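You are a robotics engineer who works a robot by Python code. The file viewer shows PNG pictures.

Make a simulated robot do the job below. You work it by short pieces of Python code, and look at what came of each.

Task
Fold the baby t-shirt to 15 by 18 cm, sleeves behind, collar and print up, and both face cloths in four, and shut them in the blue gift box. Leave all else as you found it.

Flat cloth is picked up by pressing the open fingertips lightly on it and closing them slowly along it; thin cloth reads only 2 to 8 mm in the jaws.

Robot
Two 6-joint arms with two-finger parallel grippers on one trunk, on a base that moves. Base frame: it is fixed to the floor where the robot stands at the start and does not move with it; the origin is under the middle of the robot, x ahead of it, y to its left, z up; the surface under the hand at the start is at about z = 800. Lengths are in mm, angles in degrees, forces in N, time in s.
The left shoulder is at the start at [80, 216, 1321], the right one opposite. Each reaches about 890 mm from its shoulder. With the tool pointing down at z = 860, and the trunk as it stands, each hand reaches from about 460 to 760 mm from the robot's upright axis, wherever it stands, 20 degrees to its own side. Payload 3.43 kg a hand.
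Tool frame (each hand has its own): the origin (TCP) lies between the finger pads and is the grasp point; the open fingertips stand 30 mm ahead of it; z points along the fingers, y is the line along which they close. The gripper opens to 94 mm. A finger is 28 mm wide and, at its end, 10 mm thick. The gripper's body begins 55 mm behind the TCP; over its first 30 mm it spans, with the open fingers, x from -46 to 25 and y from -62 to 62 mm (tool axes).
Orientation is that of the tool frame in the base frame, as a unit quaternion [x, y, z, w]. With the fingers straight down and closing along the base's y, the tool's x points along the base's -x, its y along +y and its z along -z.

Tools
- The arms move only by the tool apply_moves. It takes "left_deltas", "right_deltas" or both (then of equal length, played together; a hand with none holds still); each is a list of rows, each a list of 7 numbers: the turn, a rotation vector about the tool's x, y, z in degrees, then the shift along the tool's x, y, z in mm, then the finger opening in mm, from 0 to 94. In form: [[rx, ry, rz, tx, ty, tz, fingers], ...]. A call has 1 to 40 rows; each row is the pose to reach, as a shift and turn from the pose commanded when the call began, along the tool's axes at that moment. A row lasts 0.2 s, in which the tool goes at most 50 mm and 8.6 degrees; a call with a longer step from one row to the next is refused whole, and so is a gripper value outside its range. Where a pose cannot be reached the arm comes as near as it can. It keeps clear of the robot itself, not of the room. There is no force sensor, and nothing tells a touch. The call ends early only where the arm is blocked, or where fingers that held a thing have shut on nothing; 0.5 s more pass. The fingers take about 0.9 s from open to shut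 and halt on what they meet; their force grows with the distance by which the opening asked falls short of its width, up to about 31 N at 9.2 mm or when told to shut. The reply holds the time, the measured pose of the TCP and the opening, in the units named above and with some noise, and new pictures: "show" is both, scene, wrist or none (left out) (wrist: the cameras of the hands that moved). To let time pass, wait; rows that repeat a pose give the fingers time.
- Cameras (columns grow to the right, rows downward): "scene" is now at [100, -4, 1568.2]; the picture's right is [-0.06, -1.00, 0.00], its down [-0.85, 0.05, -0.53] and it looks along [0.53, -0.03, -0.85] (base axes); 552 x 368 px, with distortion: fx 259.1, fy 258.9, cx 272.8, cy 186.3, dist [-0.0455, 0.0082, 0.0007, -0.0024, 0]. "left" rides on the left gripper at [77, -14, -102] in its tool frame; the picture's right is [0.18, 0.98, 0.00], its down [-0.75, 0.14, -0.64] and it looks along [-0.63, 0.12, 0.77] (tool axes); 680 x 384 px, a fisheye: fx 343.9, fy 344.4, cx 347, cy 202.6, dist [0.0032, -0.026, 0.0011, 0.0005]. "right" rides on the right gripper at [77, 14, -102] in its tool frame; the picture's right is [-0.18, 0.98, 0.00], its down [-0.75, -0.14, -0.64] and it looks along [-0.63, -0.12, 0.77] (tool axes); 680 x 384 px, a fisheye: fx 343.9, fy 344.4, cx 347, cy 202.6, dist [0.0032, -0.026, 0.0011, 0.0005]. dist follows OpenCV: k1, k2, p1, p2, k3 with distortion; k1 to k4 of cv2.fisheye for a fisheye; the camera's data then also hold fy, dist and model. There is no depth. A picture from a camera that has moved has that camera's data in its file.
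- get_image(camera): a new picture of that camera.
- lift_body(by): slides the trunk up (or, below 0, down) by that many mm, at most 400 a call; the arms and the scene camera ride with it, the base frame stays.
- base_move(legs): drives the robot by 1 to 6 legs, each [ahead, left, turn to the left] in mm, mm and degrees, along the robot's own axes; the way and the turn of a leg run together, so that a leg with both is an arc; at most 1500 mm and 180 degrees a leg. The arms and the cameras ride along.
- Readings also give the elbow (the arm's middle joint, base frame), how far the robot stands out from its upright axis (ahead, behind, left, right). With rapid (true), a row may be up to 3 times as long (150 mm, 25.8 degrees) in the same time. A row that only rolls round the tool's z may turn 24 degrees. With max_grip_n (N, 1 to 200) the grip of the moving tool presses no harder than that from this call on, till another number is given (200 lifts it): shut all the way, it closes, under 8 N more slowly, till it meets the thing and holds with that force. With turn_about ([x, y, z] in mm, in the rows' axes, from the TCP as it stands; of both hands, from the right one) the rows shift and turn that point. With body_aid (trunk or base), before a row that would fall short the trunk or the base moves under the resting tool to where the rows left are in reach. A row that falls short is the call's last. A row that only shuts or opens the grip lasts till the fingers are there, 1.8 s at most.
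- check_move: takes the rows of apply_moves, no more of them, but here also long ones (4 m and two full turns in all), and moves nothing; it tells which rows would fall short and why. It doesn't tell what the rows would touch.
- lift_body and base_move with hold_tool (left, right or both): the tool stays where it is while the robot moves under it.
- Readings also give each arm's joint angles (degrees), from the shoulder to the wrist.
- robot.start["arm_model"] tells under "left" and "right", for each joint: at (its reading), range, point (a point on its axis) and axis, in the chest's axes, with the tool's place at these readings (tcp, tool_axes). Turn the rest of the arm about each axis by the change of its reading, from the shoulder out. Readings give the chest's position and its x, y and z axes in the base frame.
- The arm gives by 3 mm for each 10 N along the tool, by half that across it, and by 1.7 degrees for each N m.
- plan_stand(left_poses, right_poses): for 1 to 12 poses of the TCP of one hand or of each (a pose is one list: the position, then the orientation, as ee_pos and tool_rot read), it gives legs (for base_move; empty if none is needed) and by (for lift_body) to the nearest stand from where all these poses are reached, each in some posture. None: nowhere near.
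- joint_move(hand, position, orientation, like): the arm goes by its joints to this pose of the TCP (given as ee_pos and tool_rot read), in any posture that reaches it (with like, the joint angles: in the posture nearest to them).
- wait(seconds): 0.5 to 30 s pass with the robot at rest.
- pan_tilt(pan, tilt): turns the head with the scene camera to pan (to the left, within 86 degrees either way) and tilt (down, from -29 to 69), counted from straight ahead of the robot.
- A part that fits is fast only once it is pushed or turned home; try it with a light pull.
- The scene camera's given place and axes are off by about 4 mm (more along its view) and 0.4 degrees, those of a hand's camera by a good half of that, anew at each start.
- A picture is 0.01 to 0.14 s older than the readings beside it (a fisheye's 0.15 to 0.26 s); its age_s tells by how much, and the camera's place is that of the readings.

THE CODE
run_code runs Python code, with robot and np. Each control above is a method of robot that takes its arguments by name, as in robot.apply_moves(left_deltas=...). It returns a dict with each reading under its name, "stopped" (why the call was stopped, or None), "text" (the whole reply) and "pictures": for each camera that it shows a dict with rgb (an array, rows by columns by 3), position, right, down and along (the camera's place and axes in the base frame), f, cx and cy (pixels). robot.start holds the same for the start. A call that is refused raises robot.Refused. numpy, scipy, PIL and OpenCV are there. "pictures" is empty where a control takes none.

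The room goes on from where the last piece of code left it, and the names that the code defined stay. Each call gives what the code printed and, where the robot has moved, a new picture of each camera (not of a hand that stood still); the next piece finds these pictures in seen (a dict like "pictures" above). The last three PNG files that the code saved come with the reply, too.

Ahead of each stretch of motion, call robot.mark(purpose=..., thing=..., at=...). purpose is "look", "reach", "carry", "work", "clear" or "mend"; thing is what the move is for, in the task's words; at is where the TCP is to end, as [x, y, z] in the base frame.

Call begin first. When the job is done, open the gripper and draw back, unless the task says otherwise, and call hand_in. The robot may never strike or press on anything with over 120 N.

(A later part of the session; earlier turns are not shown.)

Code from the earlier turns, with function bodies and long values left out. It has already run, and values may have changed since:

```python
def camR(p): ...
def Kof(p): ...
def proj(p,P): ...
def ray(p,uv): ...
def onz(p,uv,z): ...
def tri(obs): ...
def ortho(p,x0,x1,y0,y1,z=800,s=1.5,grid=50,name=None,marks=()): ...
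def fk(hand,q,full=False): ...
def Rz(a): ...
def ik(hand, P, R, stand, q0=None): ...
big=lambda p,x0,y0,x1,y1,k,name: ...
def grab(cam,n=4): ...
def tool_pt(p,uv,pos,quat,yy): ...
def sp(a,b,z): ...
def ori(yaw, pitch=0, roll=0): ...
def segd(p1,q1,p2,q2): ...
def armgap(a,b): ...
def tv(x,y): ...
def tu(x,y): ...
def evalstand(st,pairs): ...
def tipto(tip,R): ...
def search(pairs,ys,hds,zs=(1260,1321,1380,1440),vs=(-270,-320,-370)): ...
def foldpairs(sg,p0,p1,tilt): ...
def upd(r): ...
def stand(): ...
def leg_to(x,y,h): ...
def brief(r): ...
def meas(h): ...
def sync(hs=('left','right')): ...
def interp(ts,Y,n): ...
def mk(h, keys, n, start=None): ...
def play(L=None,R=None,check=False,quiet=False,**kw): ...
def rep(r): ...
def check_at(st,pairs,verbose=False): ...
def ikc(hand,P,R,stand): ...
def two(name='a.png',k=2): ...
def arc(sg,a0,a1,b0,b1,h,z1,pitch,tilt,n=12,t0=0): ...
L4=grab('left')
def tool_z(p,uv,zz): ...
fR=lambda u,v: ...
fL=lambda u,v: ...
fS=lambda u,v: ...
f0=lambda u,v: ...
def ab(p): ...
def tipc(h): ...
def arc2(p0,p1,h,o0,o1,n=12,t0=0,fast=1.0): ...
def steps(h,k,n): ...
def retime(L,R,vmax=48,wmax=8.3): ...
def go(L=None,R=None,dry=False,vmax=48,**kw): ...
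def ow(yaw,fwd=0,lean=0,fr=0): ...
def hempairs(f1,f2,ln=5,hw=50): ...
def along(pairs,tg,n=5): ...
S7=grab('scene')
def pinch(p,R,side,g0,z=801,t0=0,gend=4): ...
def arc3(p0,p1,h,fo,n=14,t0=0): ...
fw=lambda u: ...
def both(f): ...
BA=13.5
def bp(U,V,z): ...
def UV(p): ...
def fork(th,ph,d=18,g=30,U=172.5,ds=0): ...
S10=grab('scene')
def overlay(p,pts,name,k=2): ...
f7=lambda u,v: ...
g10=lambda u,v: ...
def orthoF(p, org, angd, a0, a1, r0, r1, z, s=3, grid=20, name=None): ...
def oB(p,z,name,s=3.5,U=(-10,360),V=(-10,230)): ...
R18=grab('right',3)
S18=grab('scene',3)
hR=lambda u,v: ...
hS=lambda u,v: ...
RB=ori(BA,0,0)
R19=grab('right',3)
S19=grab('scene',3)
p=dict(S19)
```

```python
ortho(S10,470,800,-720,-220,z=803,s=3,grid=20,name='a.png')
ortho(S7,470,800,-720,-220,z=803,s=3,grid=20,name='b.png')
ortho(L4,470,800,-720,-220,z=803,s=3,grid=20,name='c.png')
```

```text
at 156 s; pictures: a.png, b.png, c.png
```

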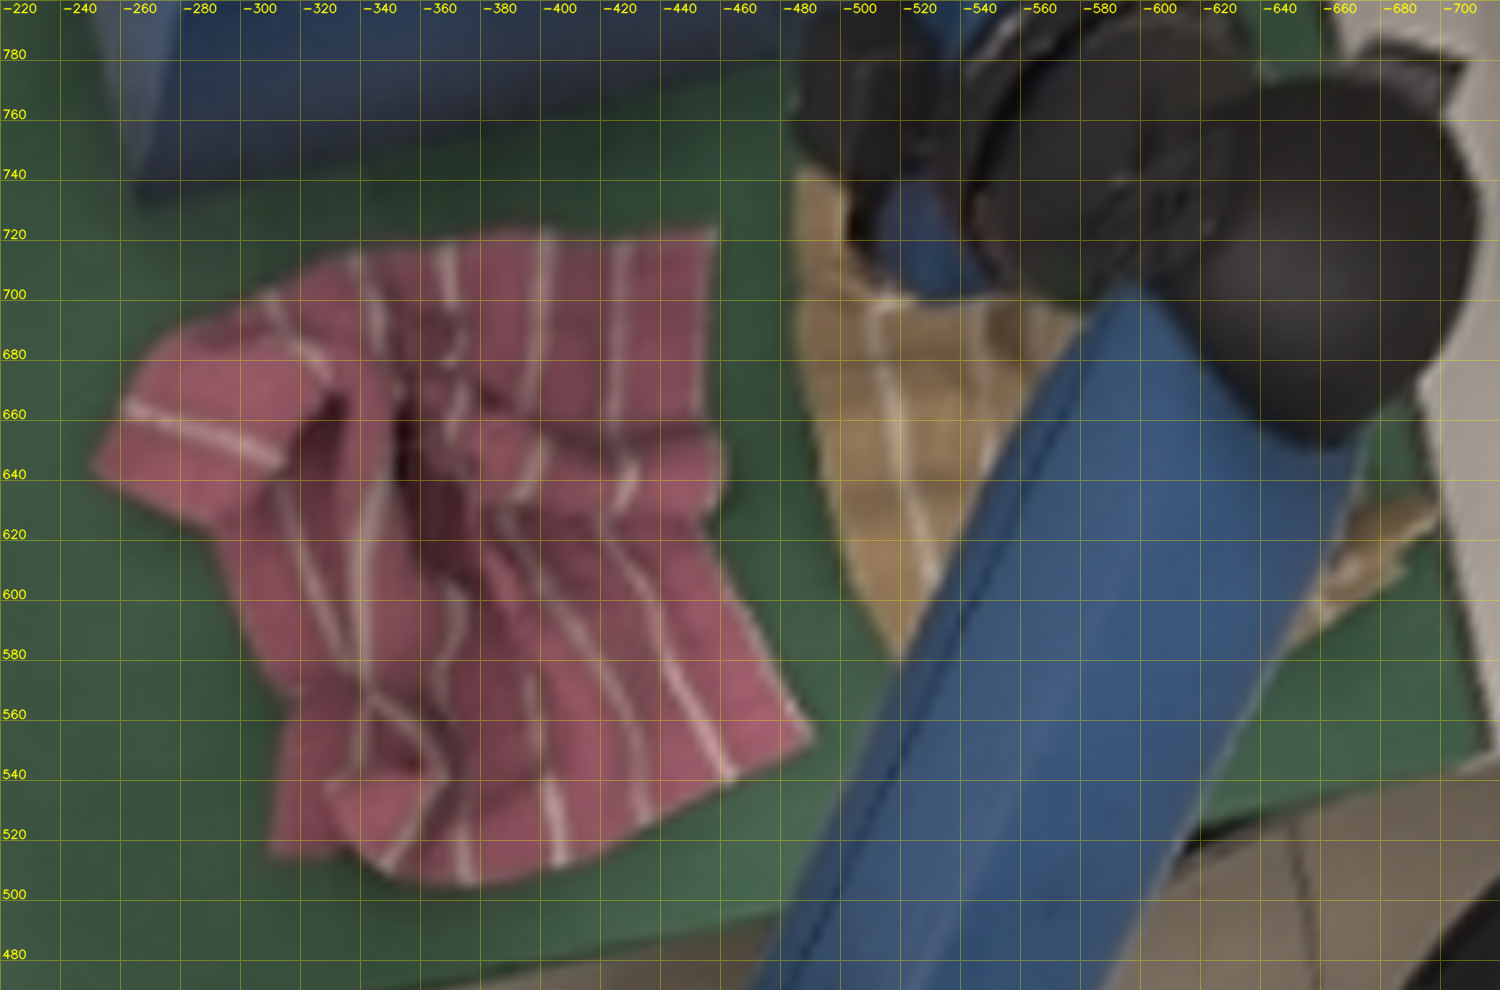

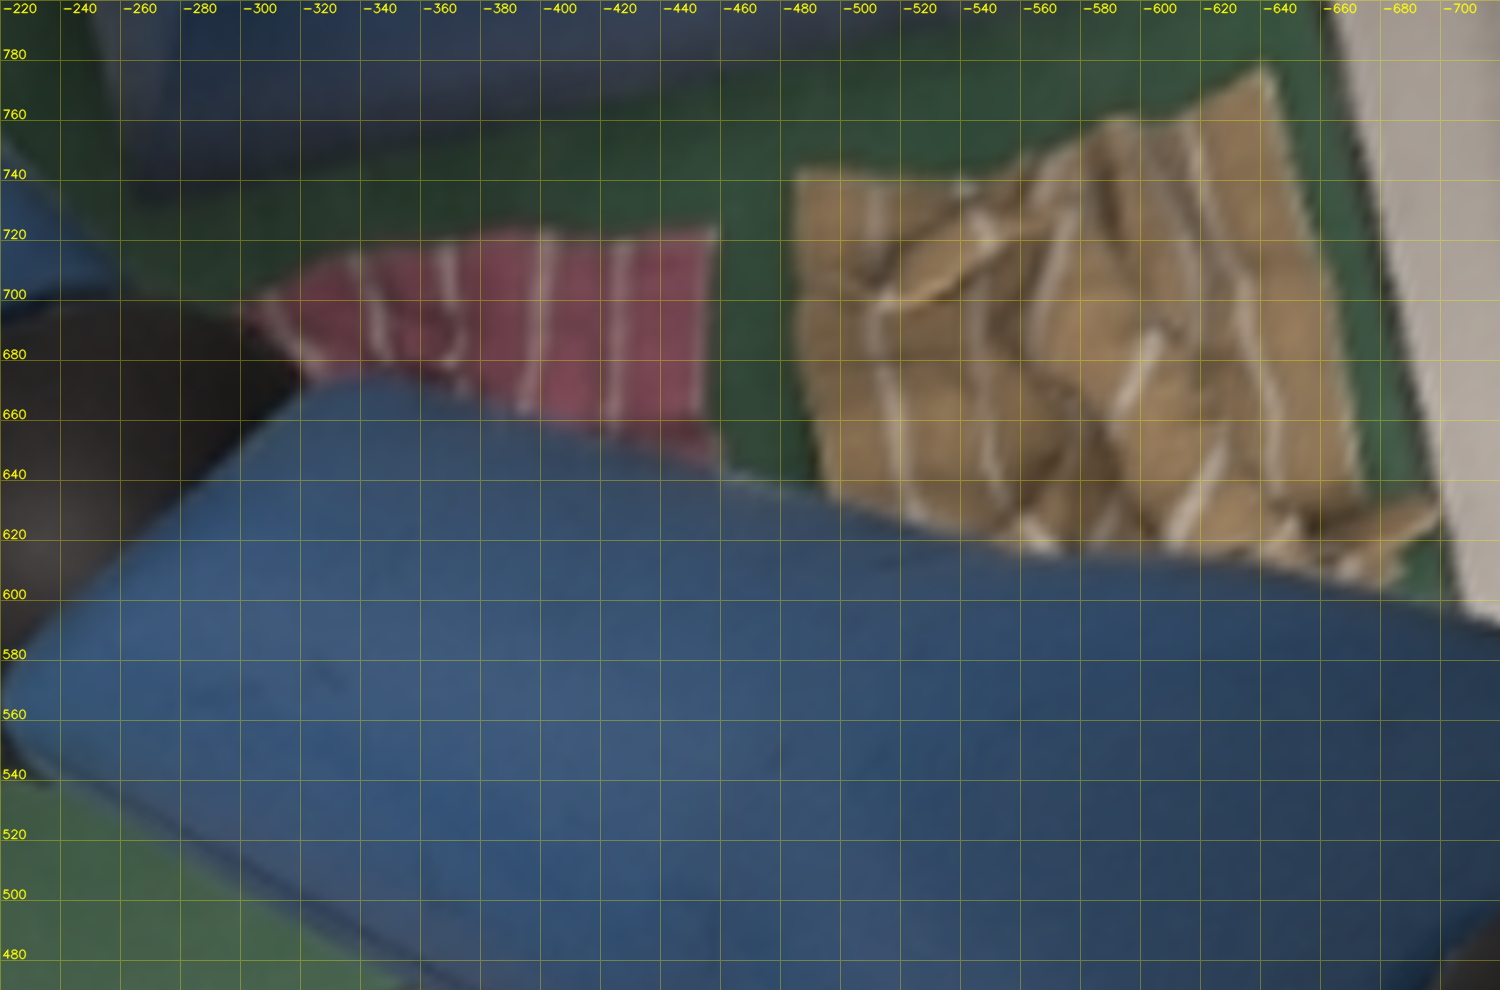

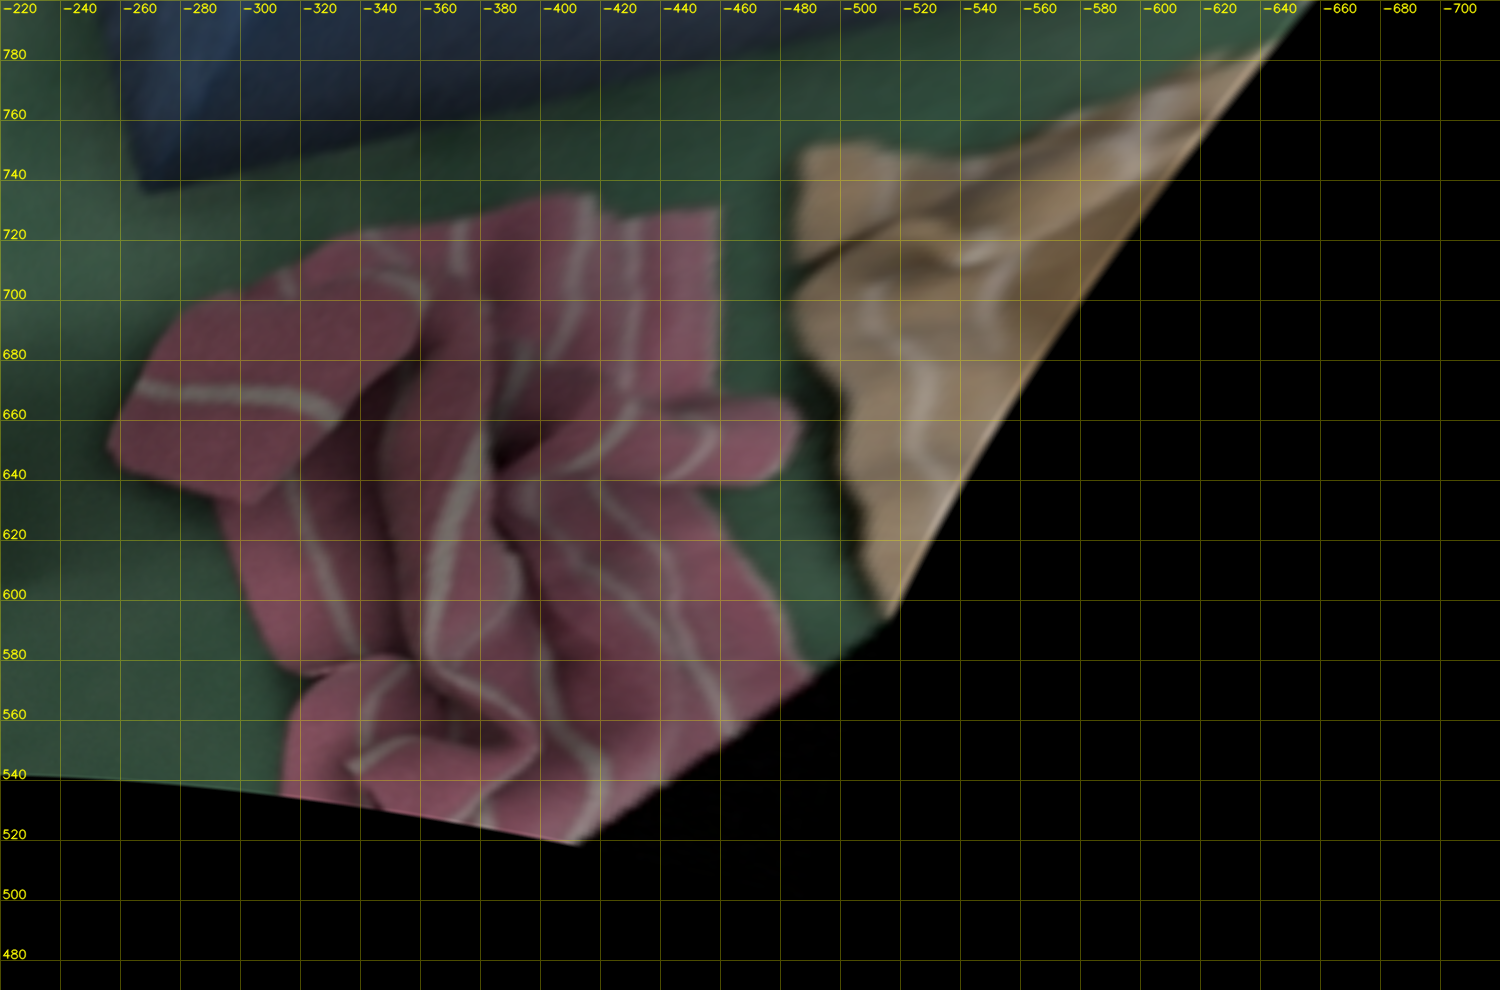

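```python
TA=12.45;T0=np.array([352.,182]);tV=np.array([np.cos(np.radians(TA)),np.sin(np.radians(TA))]);tU=np.array([tV[1],-tV[0]])
def tp(u,v,z): return np.r_[T0+u*tU+v*tV,z]
def uv_(p): return np.round([(p[:2]-T0)@tU,(p[:2]-T0)@tV],1)
def oT(p,z,name,u=(380,760),v=(-20,300),s=3.5): return orthoF(p,T0,TA,v[0],v[1],u[0],u[1],z,s,20,name)
for k,p in dict(A=(645,-251),B=(724,-458),C=(553,-491),D=(514,-310),tA=(743,-485),tB=(779,-642),tC=(610,-688),tD=(550,-545)).items(): print(k,uv_(np.array(p,float)),end=' ')
print(uv_(np.array(stand()[:2])))
def pair(uc,v,z,f,hw=100): return (tipto(tp(uc-hw,v,z),ow(-90,f,0,TA)),tipto(tp(uc+hw,v,z),ow(90,f,0,TA)))
def seq(uc): return [pair(uc,120,920,25),pair(uc,110,1020,42),pair(uc,170,930,32),pair(uc,235,860,25),pair(uc,150,890,28),pair(uc,70,812,25),pair(uc,30,814,8)]
pickN=[(tipto([528,-312,801],ow(-90,2,0,-3)),tipto([558,-472,801],ow(90,2,0,27)))]
pickF=[(tipto([652,-268,801],ow(-90,0,0,63)),tipto([710,-443,801],ow(90,4,0,0)))]
for name,pk in(('near',pickN),('far',pickF)):
    res=[]
    for u in (520,560,600):
      for v in (-260,-290,-320,-350,-380):
        for z in (1320,1350,1380,1410,1440):
            st=(*tp(u,v,0)[:2],TA,z);m,g=evalstand(st,pk+seq(570));res.append((round(float(m),1),round(g),u,v,z))
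    res.sort(reverse=True);print(name,res[:6])
    for b in res[:2]: print(check_at((*tp(b[2],b[3],0)[:2],TA,b[4]),pk+seq(570))[:200])
```

```text
A [486.  192.8] B [705.1 225.3] C [700.5  51.2] D [515.4  52.1] tA [735.6 238. ] tB [896.7 239.3] tC [905.2  64.4] tD [752.6  36.6] [ 340.7 -231.3]
near [(19.2, 81, 560, -380, 1440), (18.1, 81, 600, -380, 1440), (17.3, 81, 520, -380, 1440), (15.4, 81, 560, -380, 1410), (15.2, 81, 560, -350, 1440), (14.3, 81, 600, -380, 1410)]
every row is in reach
every row is in reach
far [(15.4, 96, 560, -380, 1410), (15.2, 96, 560, -350, 1440), (14.3, 96, 600, -380, 1410), (14.1, 96, 600, -350, 1440), (14.0, 96, 600, -380, 1440), (13.4, 96, 520, -380, 1410)]
every row is in reach
every row is in reach
at 156 s; pictures: scene
```

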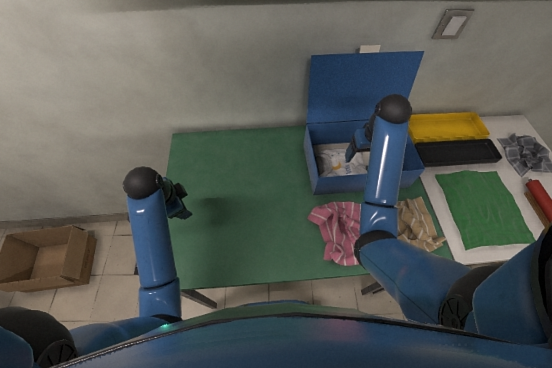

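```python
st=(*tp(565,-315,0)[:2],TA,1405);print(evalstand(st,pickN+seq(570)),evalstand(st,pickF),check_at(st,pickN+seq(570))[:150])
robot.mark(purpose='reach',thing='pink face cloth',at=[558,-472,831])
upd(robot.lift_body(by=1405-stand()[3]))
upd(robot.base_move(legs=[leg_to(*st[:3])]));sync();print(stand(),uv_(np.array(stand()[:2])))
S20=grab('scene');oT(S20,803,'a.png',u=(400,960),s=2.8)
```

```text
(np.float64(6.576400564321801), np.float64(80.59421836332223)) (np.float64(24.302754672558407), np.float64(95.8790959909949)) every row is in reach
(164.9, -436.9, 12.3, 1404.9) [ 564.  -316.1]
at 160 s; pictures: scene, right, left, a.png
```

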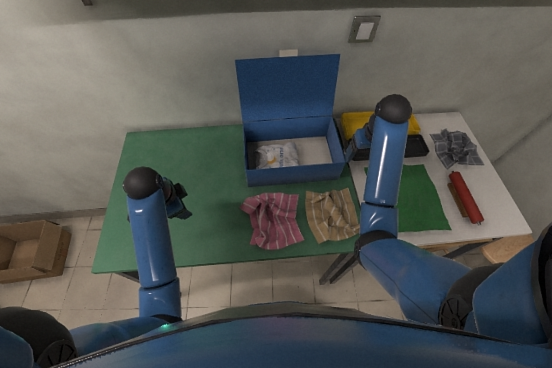

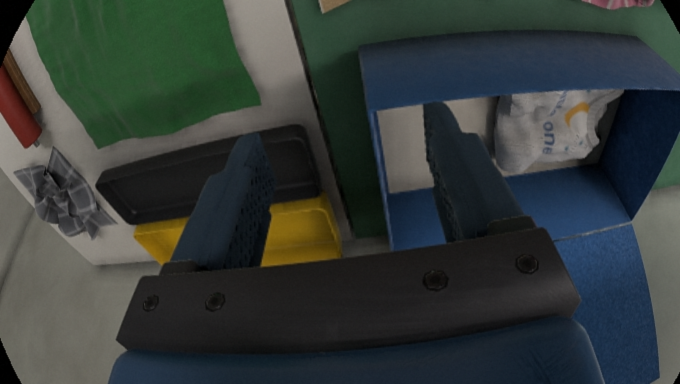

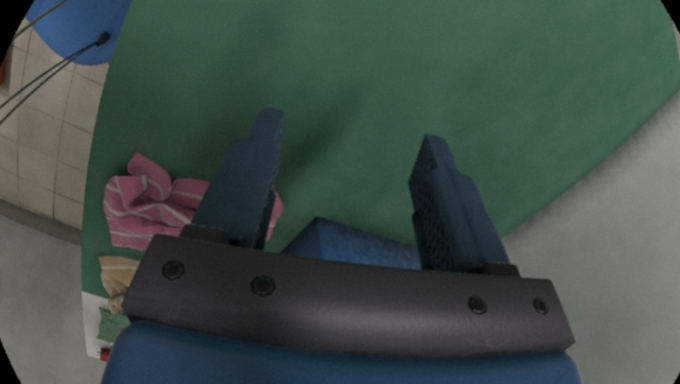

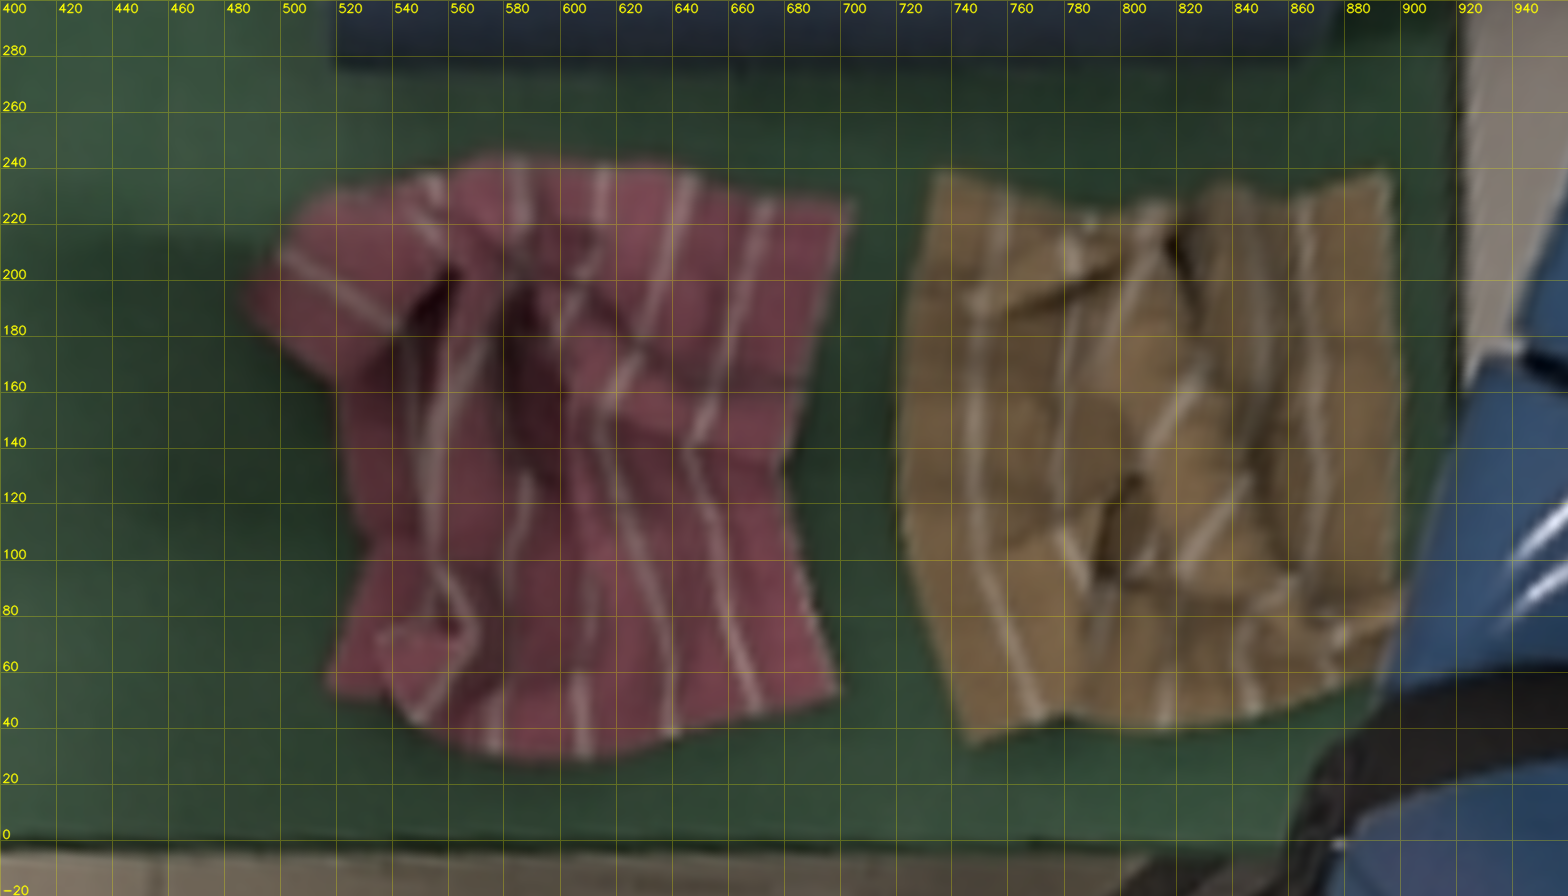

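```python
print(stand(),uv_(tipc('left')),uv_(tipc('right')))
robot.mark(purpose='reach',thing='pink face cloth',at=tp(687,217,831).round().tolist())
RLp=ow(-90,0,0,64);RRp=ow(90,0,0,12)
KL=[(8,tp(440,170,915),ow(-50,8,0,14),44),(17,tp(503,197,848),RLp,34)]
KR=[(9,tp(765,195,965),ow(40,10,0,12),48),(17,tp(688,208,850),RRp,34)]
go(KL,KR,dry=True);go(KL,KR)
L21=grab('left',3);R21=grab('right',3)
oT(L21,803,'a.png',u=(450,640),v=(110,290),s=5);oT(R21,803,'b.png',u=(560,750),v=(110,290),s=5)
```

```text
(164.9, -436.9, 12.3, 1404.9) [330. 148.] [882.9 241.5]
left max step 19.8 2.6 margins [8, 8, 8, 8, 8, 8, 8, 8, 8, 9, 10, 10, 12, 13, 14, 15, 15, 15]
right max step 20.9 7.6 margins [0, 0, 0, 0, 0, 0, 0, 1, 2, 3, 5, 6, 8, 10, 12, 13, 14, 15]
gap [327, 327, 327, 327, 327, 313, 281, 252, 231, 211, 192, 173, 155, 138, 123, 111, 104, 101]
every row is in reach
t 164.2 stopped None chest z 1404.9
  left tip [ 653.1 -265.1  847.7] err [ 0.3  1.6 -0.3] rot err 0.2 gap 33.9 [-19.4, 16.5, 0.0, 82.8, 0.2, -99.2, -19.0]
  right tip [ 703.6 -444.   849.8] err [ 0.2  1.  -0.2] rot err 0.2 gap 35.5 [-11.8, 15.7, 0.0, 84.3, 0.0, -100.1, -77.7]
["left joints allow a turn about the tool's z of: [150.0, -190.0]", "right joints allow a turn about the tool's z of: [250.0, -90.0]"]
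at 164 s; pictures: scene, right, left, a.png, b.png
```

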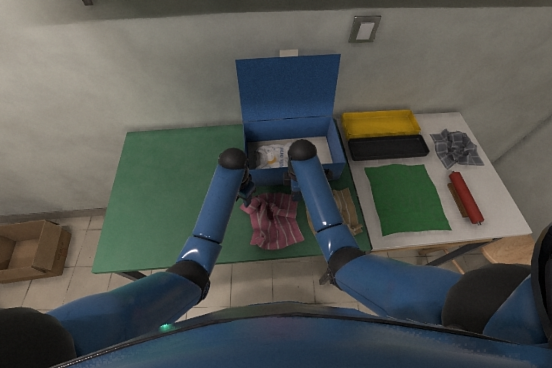

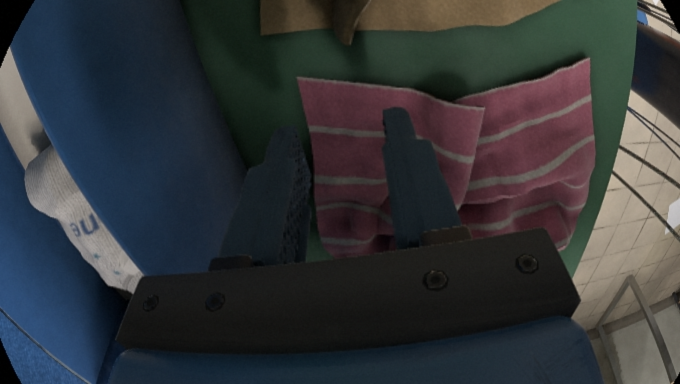

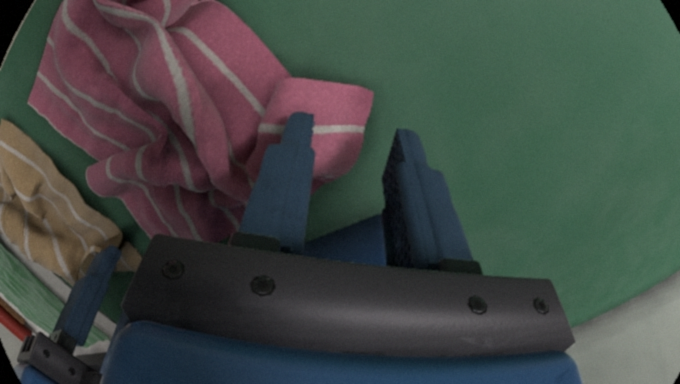

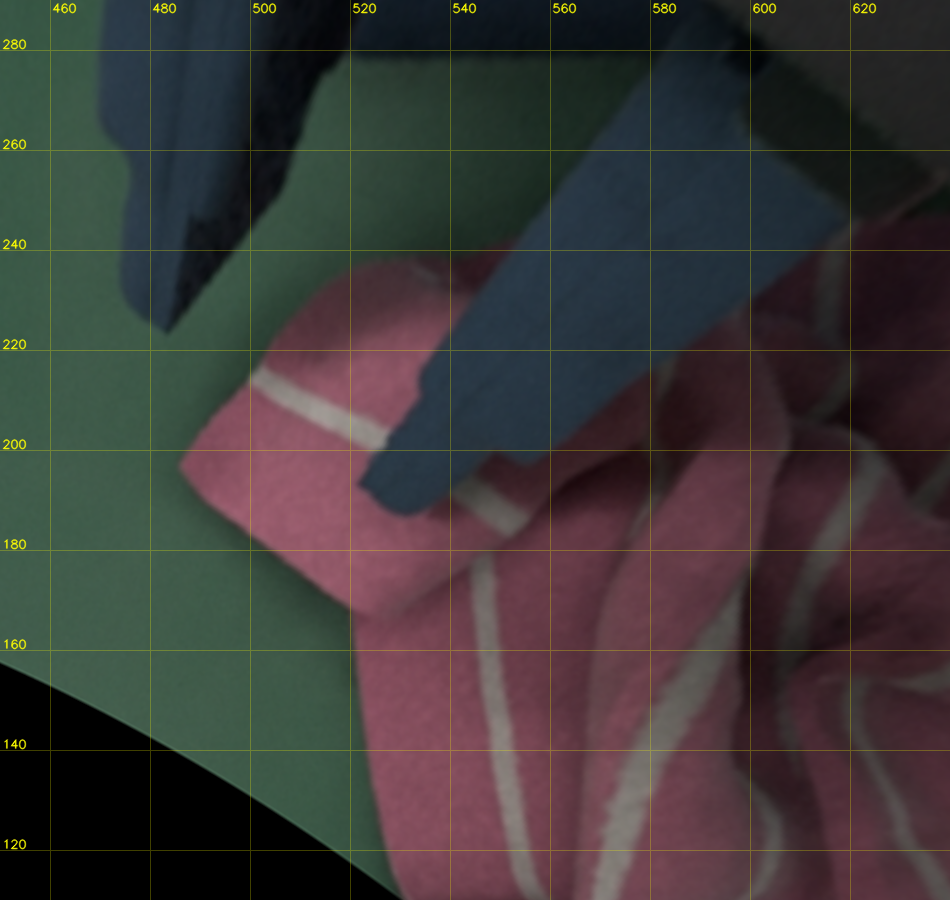

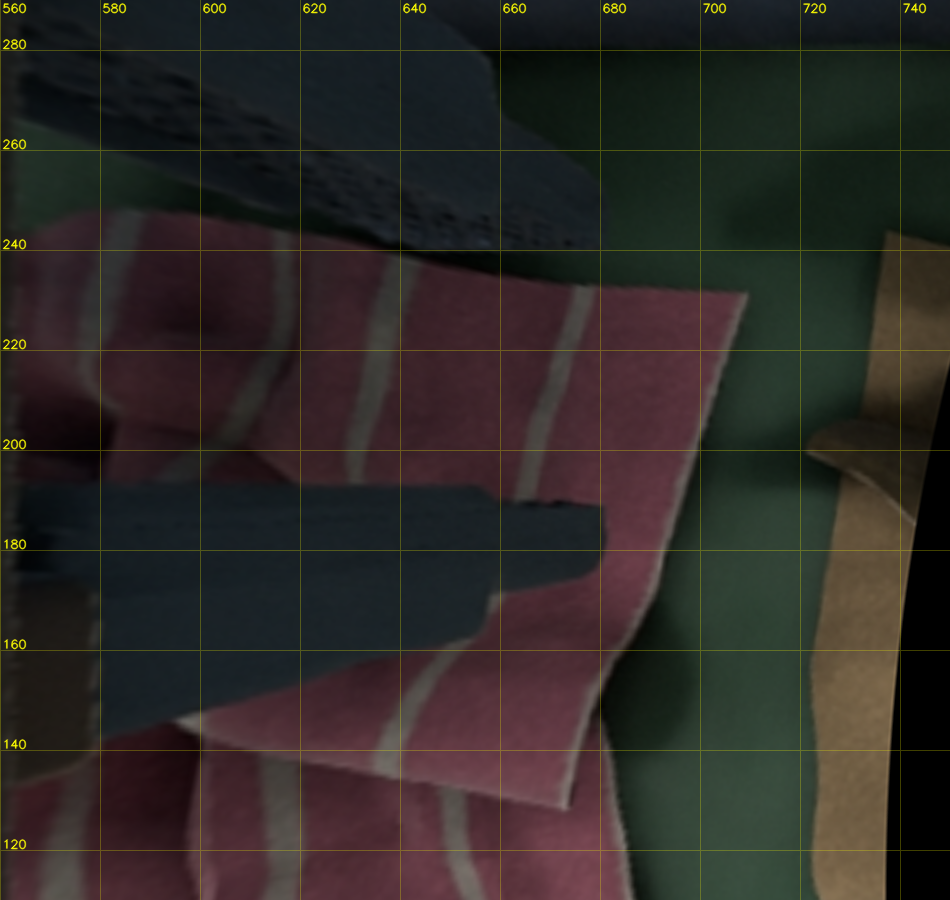

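```python
def shift(K,n): return [(k[0]+n,*k[1:]) for k in K]
RLp=ow(-90,-2,0,61);RRp=ow(90,-1.5,0,12.5)
pl=tp(505.5,200,799);pr_=tp(690.5,218.5,799)
KL=[(3,pl+[0,0,22],RLp,34),(6,pl,RLp,34)]+pinch(pl,RLp,-1,34,799,6,gend=2)
KR=[(3,pr_+[-2,0,22],RRp,35.5),(6,pr_,RRp,35.5)]+pinch(pr_,RRp,1,35.5,799,6,gend=2)
print(RLp[:,1],RRp[:,1])
go(KL,KR)
L22,R22=two()
```

```text
[ 0.48451429  0.87408691 -0.0348995 ] [-0.97596145 -0.21636545  0.02617695]
t 167.9 stopped None chest z 1404.9
  left tip [ 649.9 -280.4  802.4] err [1.4 2.1 3.4] rot err 0.3 gap 5.1 [-20.6, 17.1, 0.0, 73.7, 1.8, -91.3, -20.8]
  right tip [ 699.1 -447.1  801.9] err [1.3 1.6 2.9] rot err 0.4 gap 3.4 [-11.5, 15.8, 0.0, 75.5, 0.1, -92.5, -78.4]
["left joints allow a turn about the tool's z of: [150.0, -190.0]", "right joints allow a turn about the tool's z of: [250.0, -90.0]"]
at 168 s; pictures: scene, right, left, a.png
```

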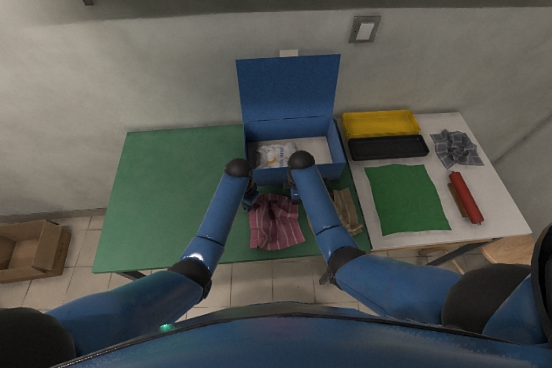

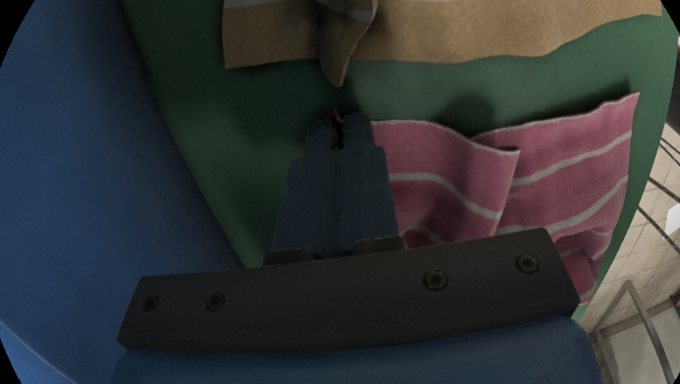

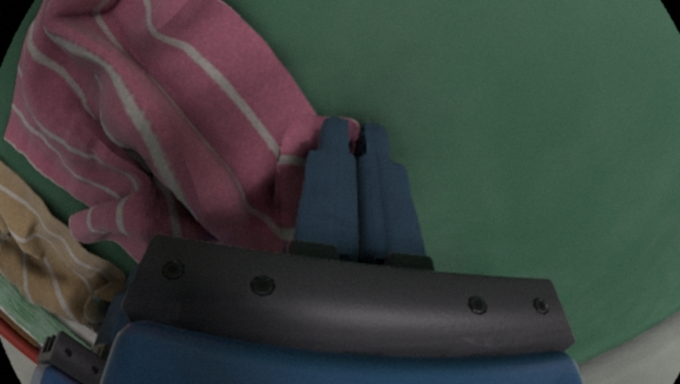

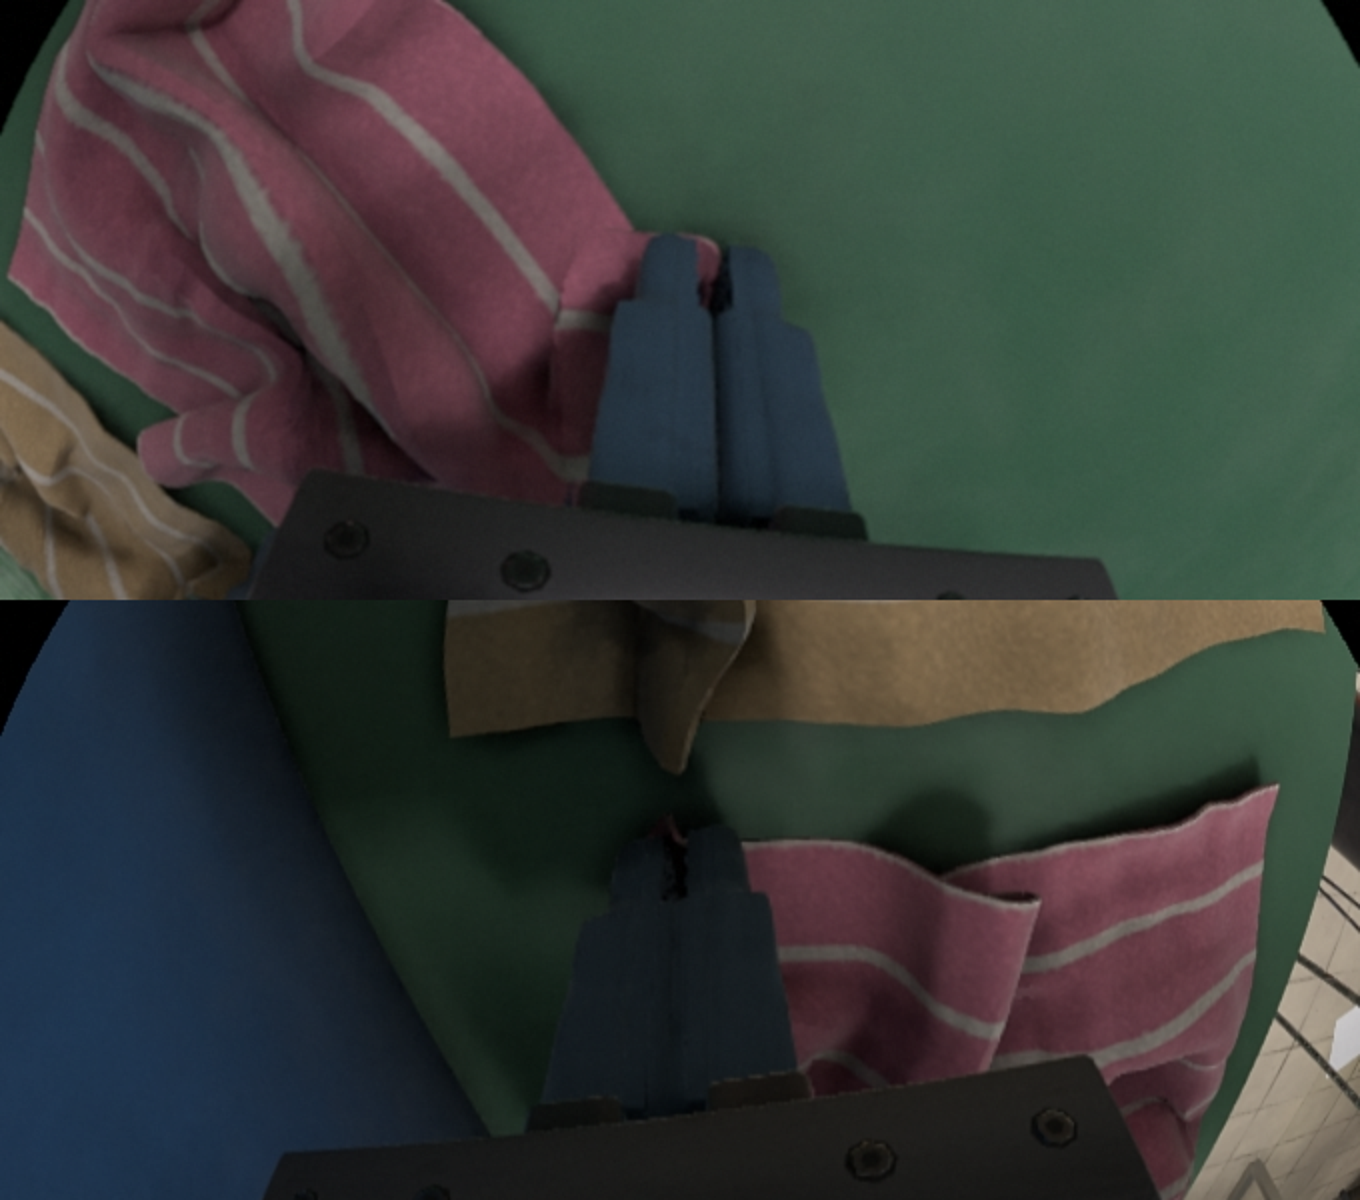

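```python
def PK(t,uc,hw,v,z,f,g=0,frL=TA,frR=TA):
    RL_=ow(-90+frL-TA,f,0,TA);RR_=ow(90+frR-TA,f,0,TA)
    return (t,tp(uc-hw,v,z),RL_,g),(t,tp(uc+hw,v,z),RR_,g)
def two_h(ks): return [k[0] for k in ks],[k[1] for k in ks]
robot.mark(purpose='work',thing='pink face cloth',at=tp(672,60,845).round().tolist())
KL,KR=two_h([PK(3,598,90,188,835,4,0,50),PK(8,582,99,155,930,22,0,24),PK(15,570,103,112,1042,42)])
go(KL,KR,dry=True);go(KL,KR)
S23=grab('scene',3);L23,R23=two('b.png');big(S23,190,130,350,280,7,'a.png')
```

```text
left max step 23.1 7.3 margins [23, 21, 20, 19, 18, 18, 19, 19, 19, 19, 14, 10, 7, 5, 4]
right max step 22.5 4.0 margins [22, 20, 19, 18, 18, 18, 19, 19, 20, 18, 13, 9, 6, 4, 3]
gap [92, 94, 95, 97, 100, 105, 110, 114, 115, 116, 118, 119, 120, 121, 121]
every row is in reach
t 171.4 stopped None chest z 1404.9
  left tip [ 562.1 -248.2 1041.6] err [ 0.   1.6 -0.4] rot err 0.2 gap 2.2 [-31.9, -13.0, 0.0, 142.4, -20.8, -92.0, -65.8]
  right tip [ 607.  -449.7 1042.2] err [0.6 1.3 0.2] rot err 0.1 gap 1.6 [-29.5, -13.8, 0.0, 143.2, -19.2, -91.3, -67.6]
["left joints allow a turn about the tool's z of: [100.0, -230.0]", "right joints allow a turn about the tool's z of: [240.0, -100.0]"]
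at 173 s; pictures: scene, right, left, b.png, a.png
```

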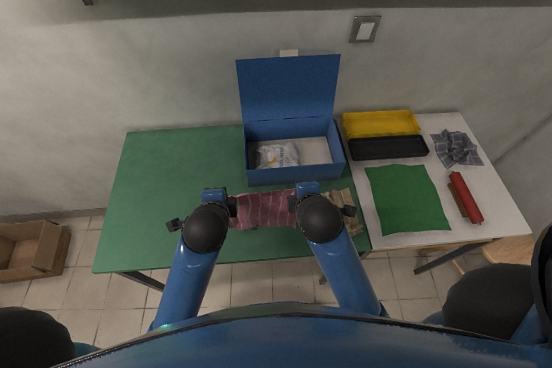

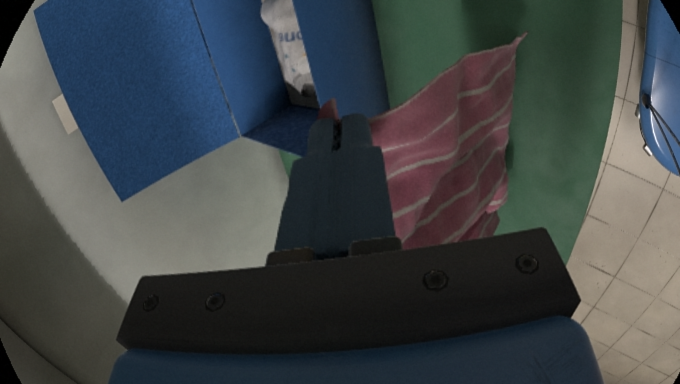

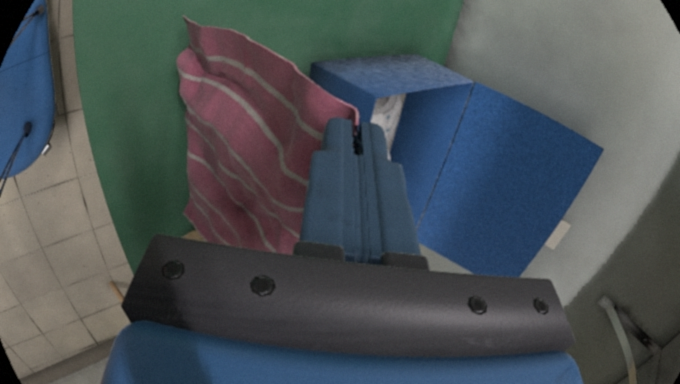

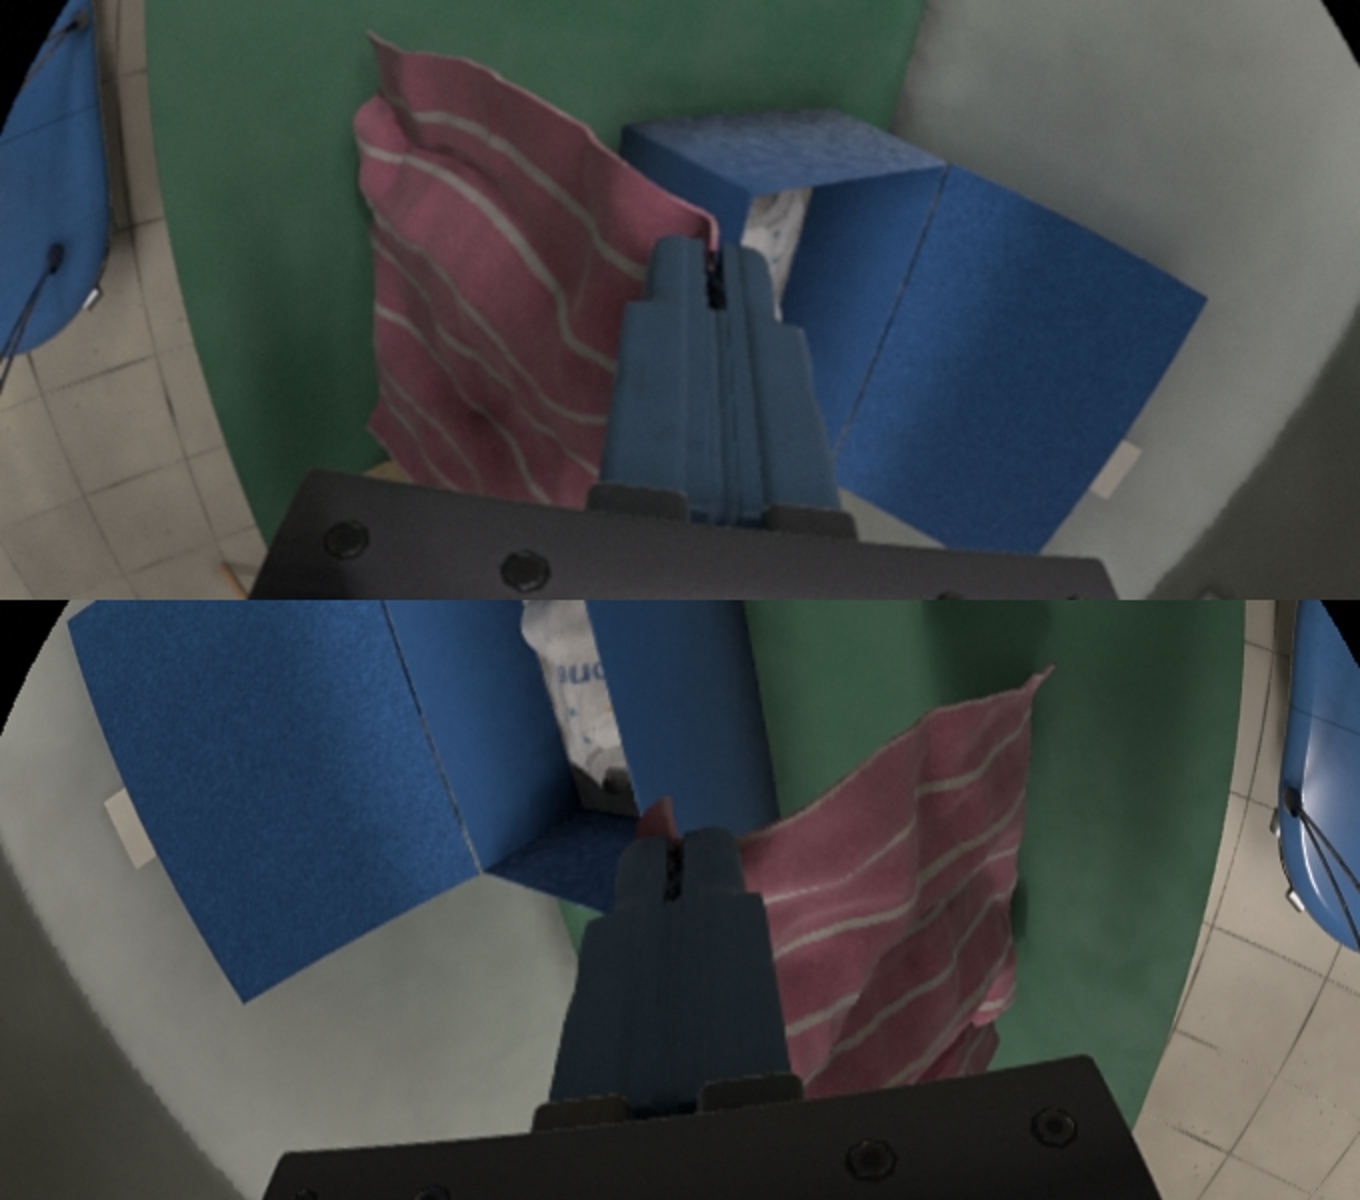

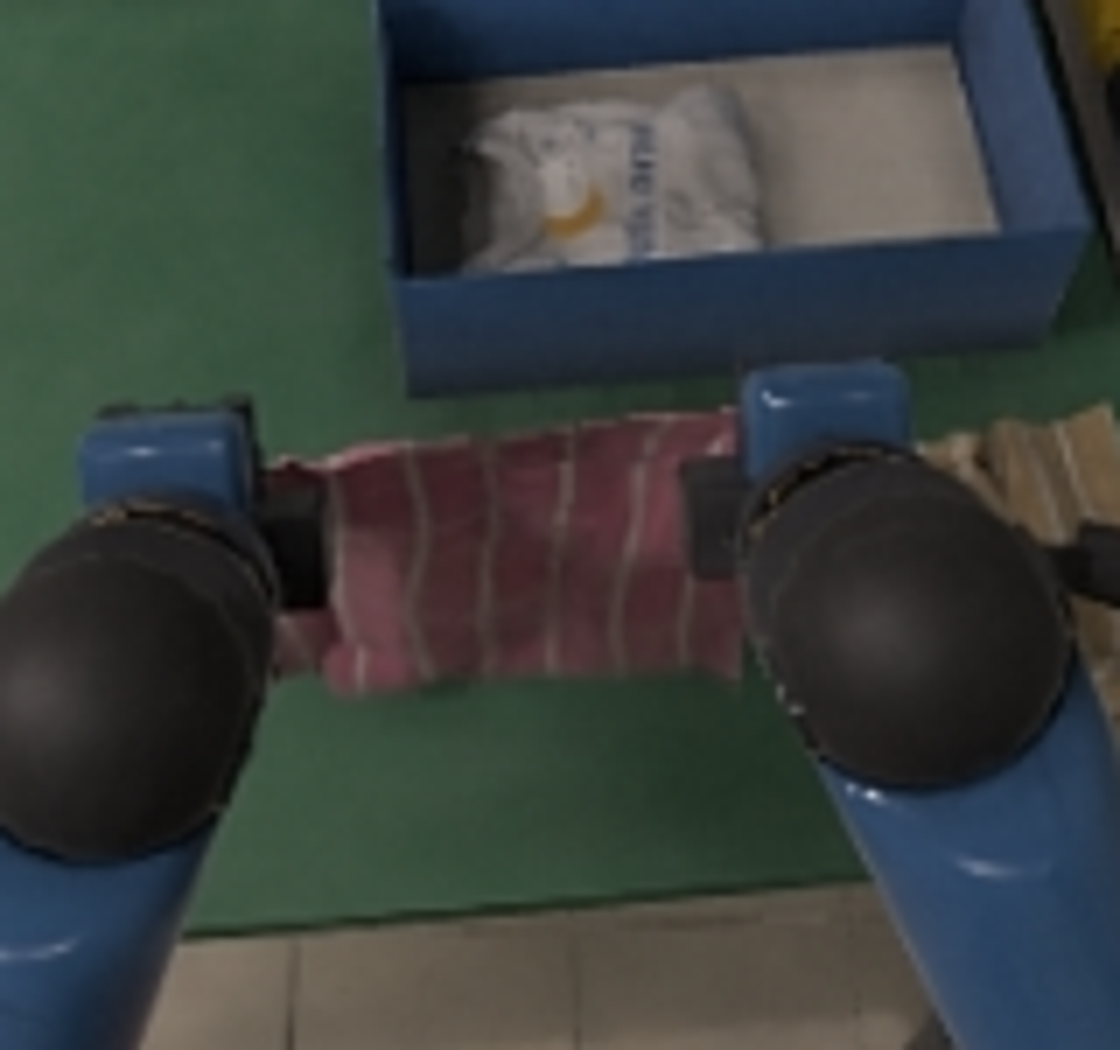

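```python
k23=lambda u,v:(S23,(190+u/7-.5,130+v/7-.5))
X,e=tri([(R23,(527,32)),(L23,(185,214)),k23(738,687)]);print('C',uv_(X),X[2],e)
X,e=tri([(L23,(184,81)),k23(357,694),(R23,(489,207))]);print('stripe',uv_(X),X[2],e)
for z in (802,815,830): print(z,uv_(onz(L23,[(184.5,15.5)],z)[0]))
big(L23,160,0,380,260,4,'a.png');big(R23,310,10,550,260,4,'b.png')
```

```text
C [675.3  93.7] 820.9031335281204 [array([0. , 2.1]), array([-2.6, -0.9]), array([ 0.8, -1. ])]
stripe [495.2  99.5] 858.186228285852 [array([ 0.9, -2.9]), array([ 0.8, -3.2]), array([9.5, 2.4])]
802 [451.1 116.2]
815 [448.7 112.1]
830 [445.9 107.4]
at 173 s; pictures: a.png, b.png
```

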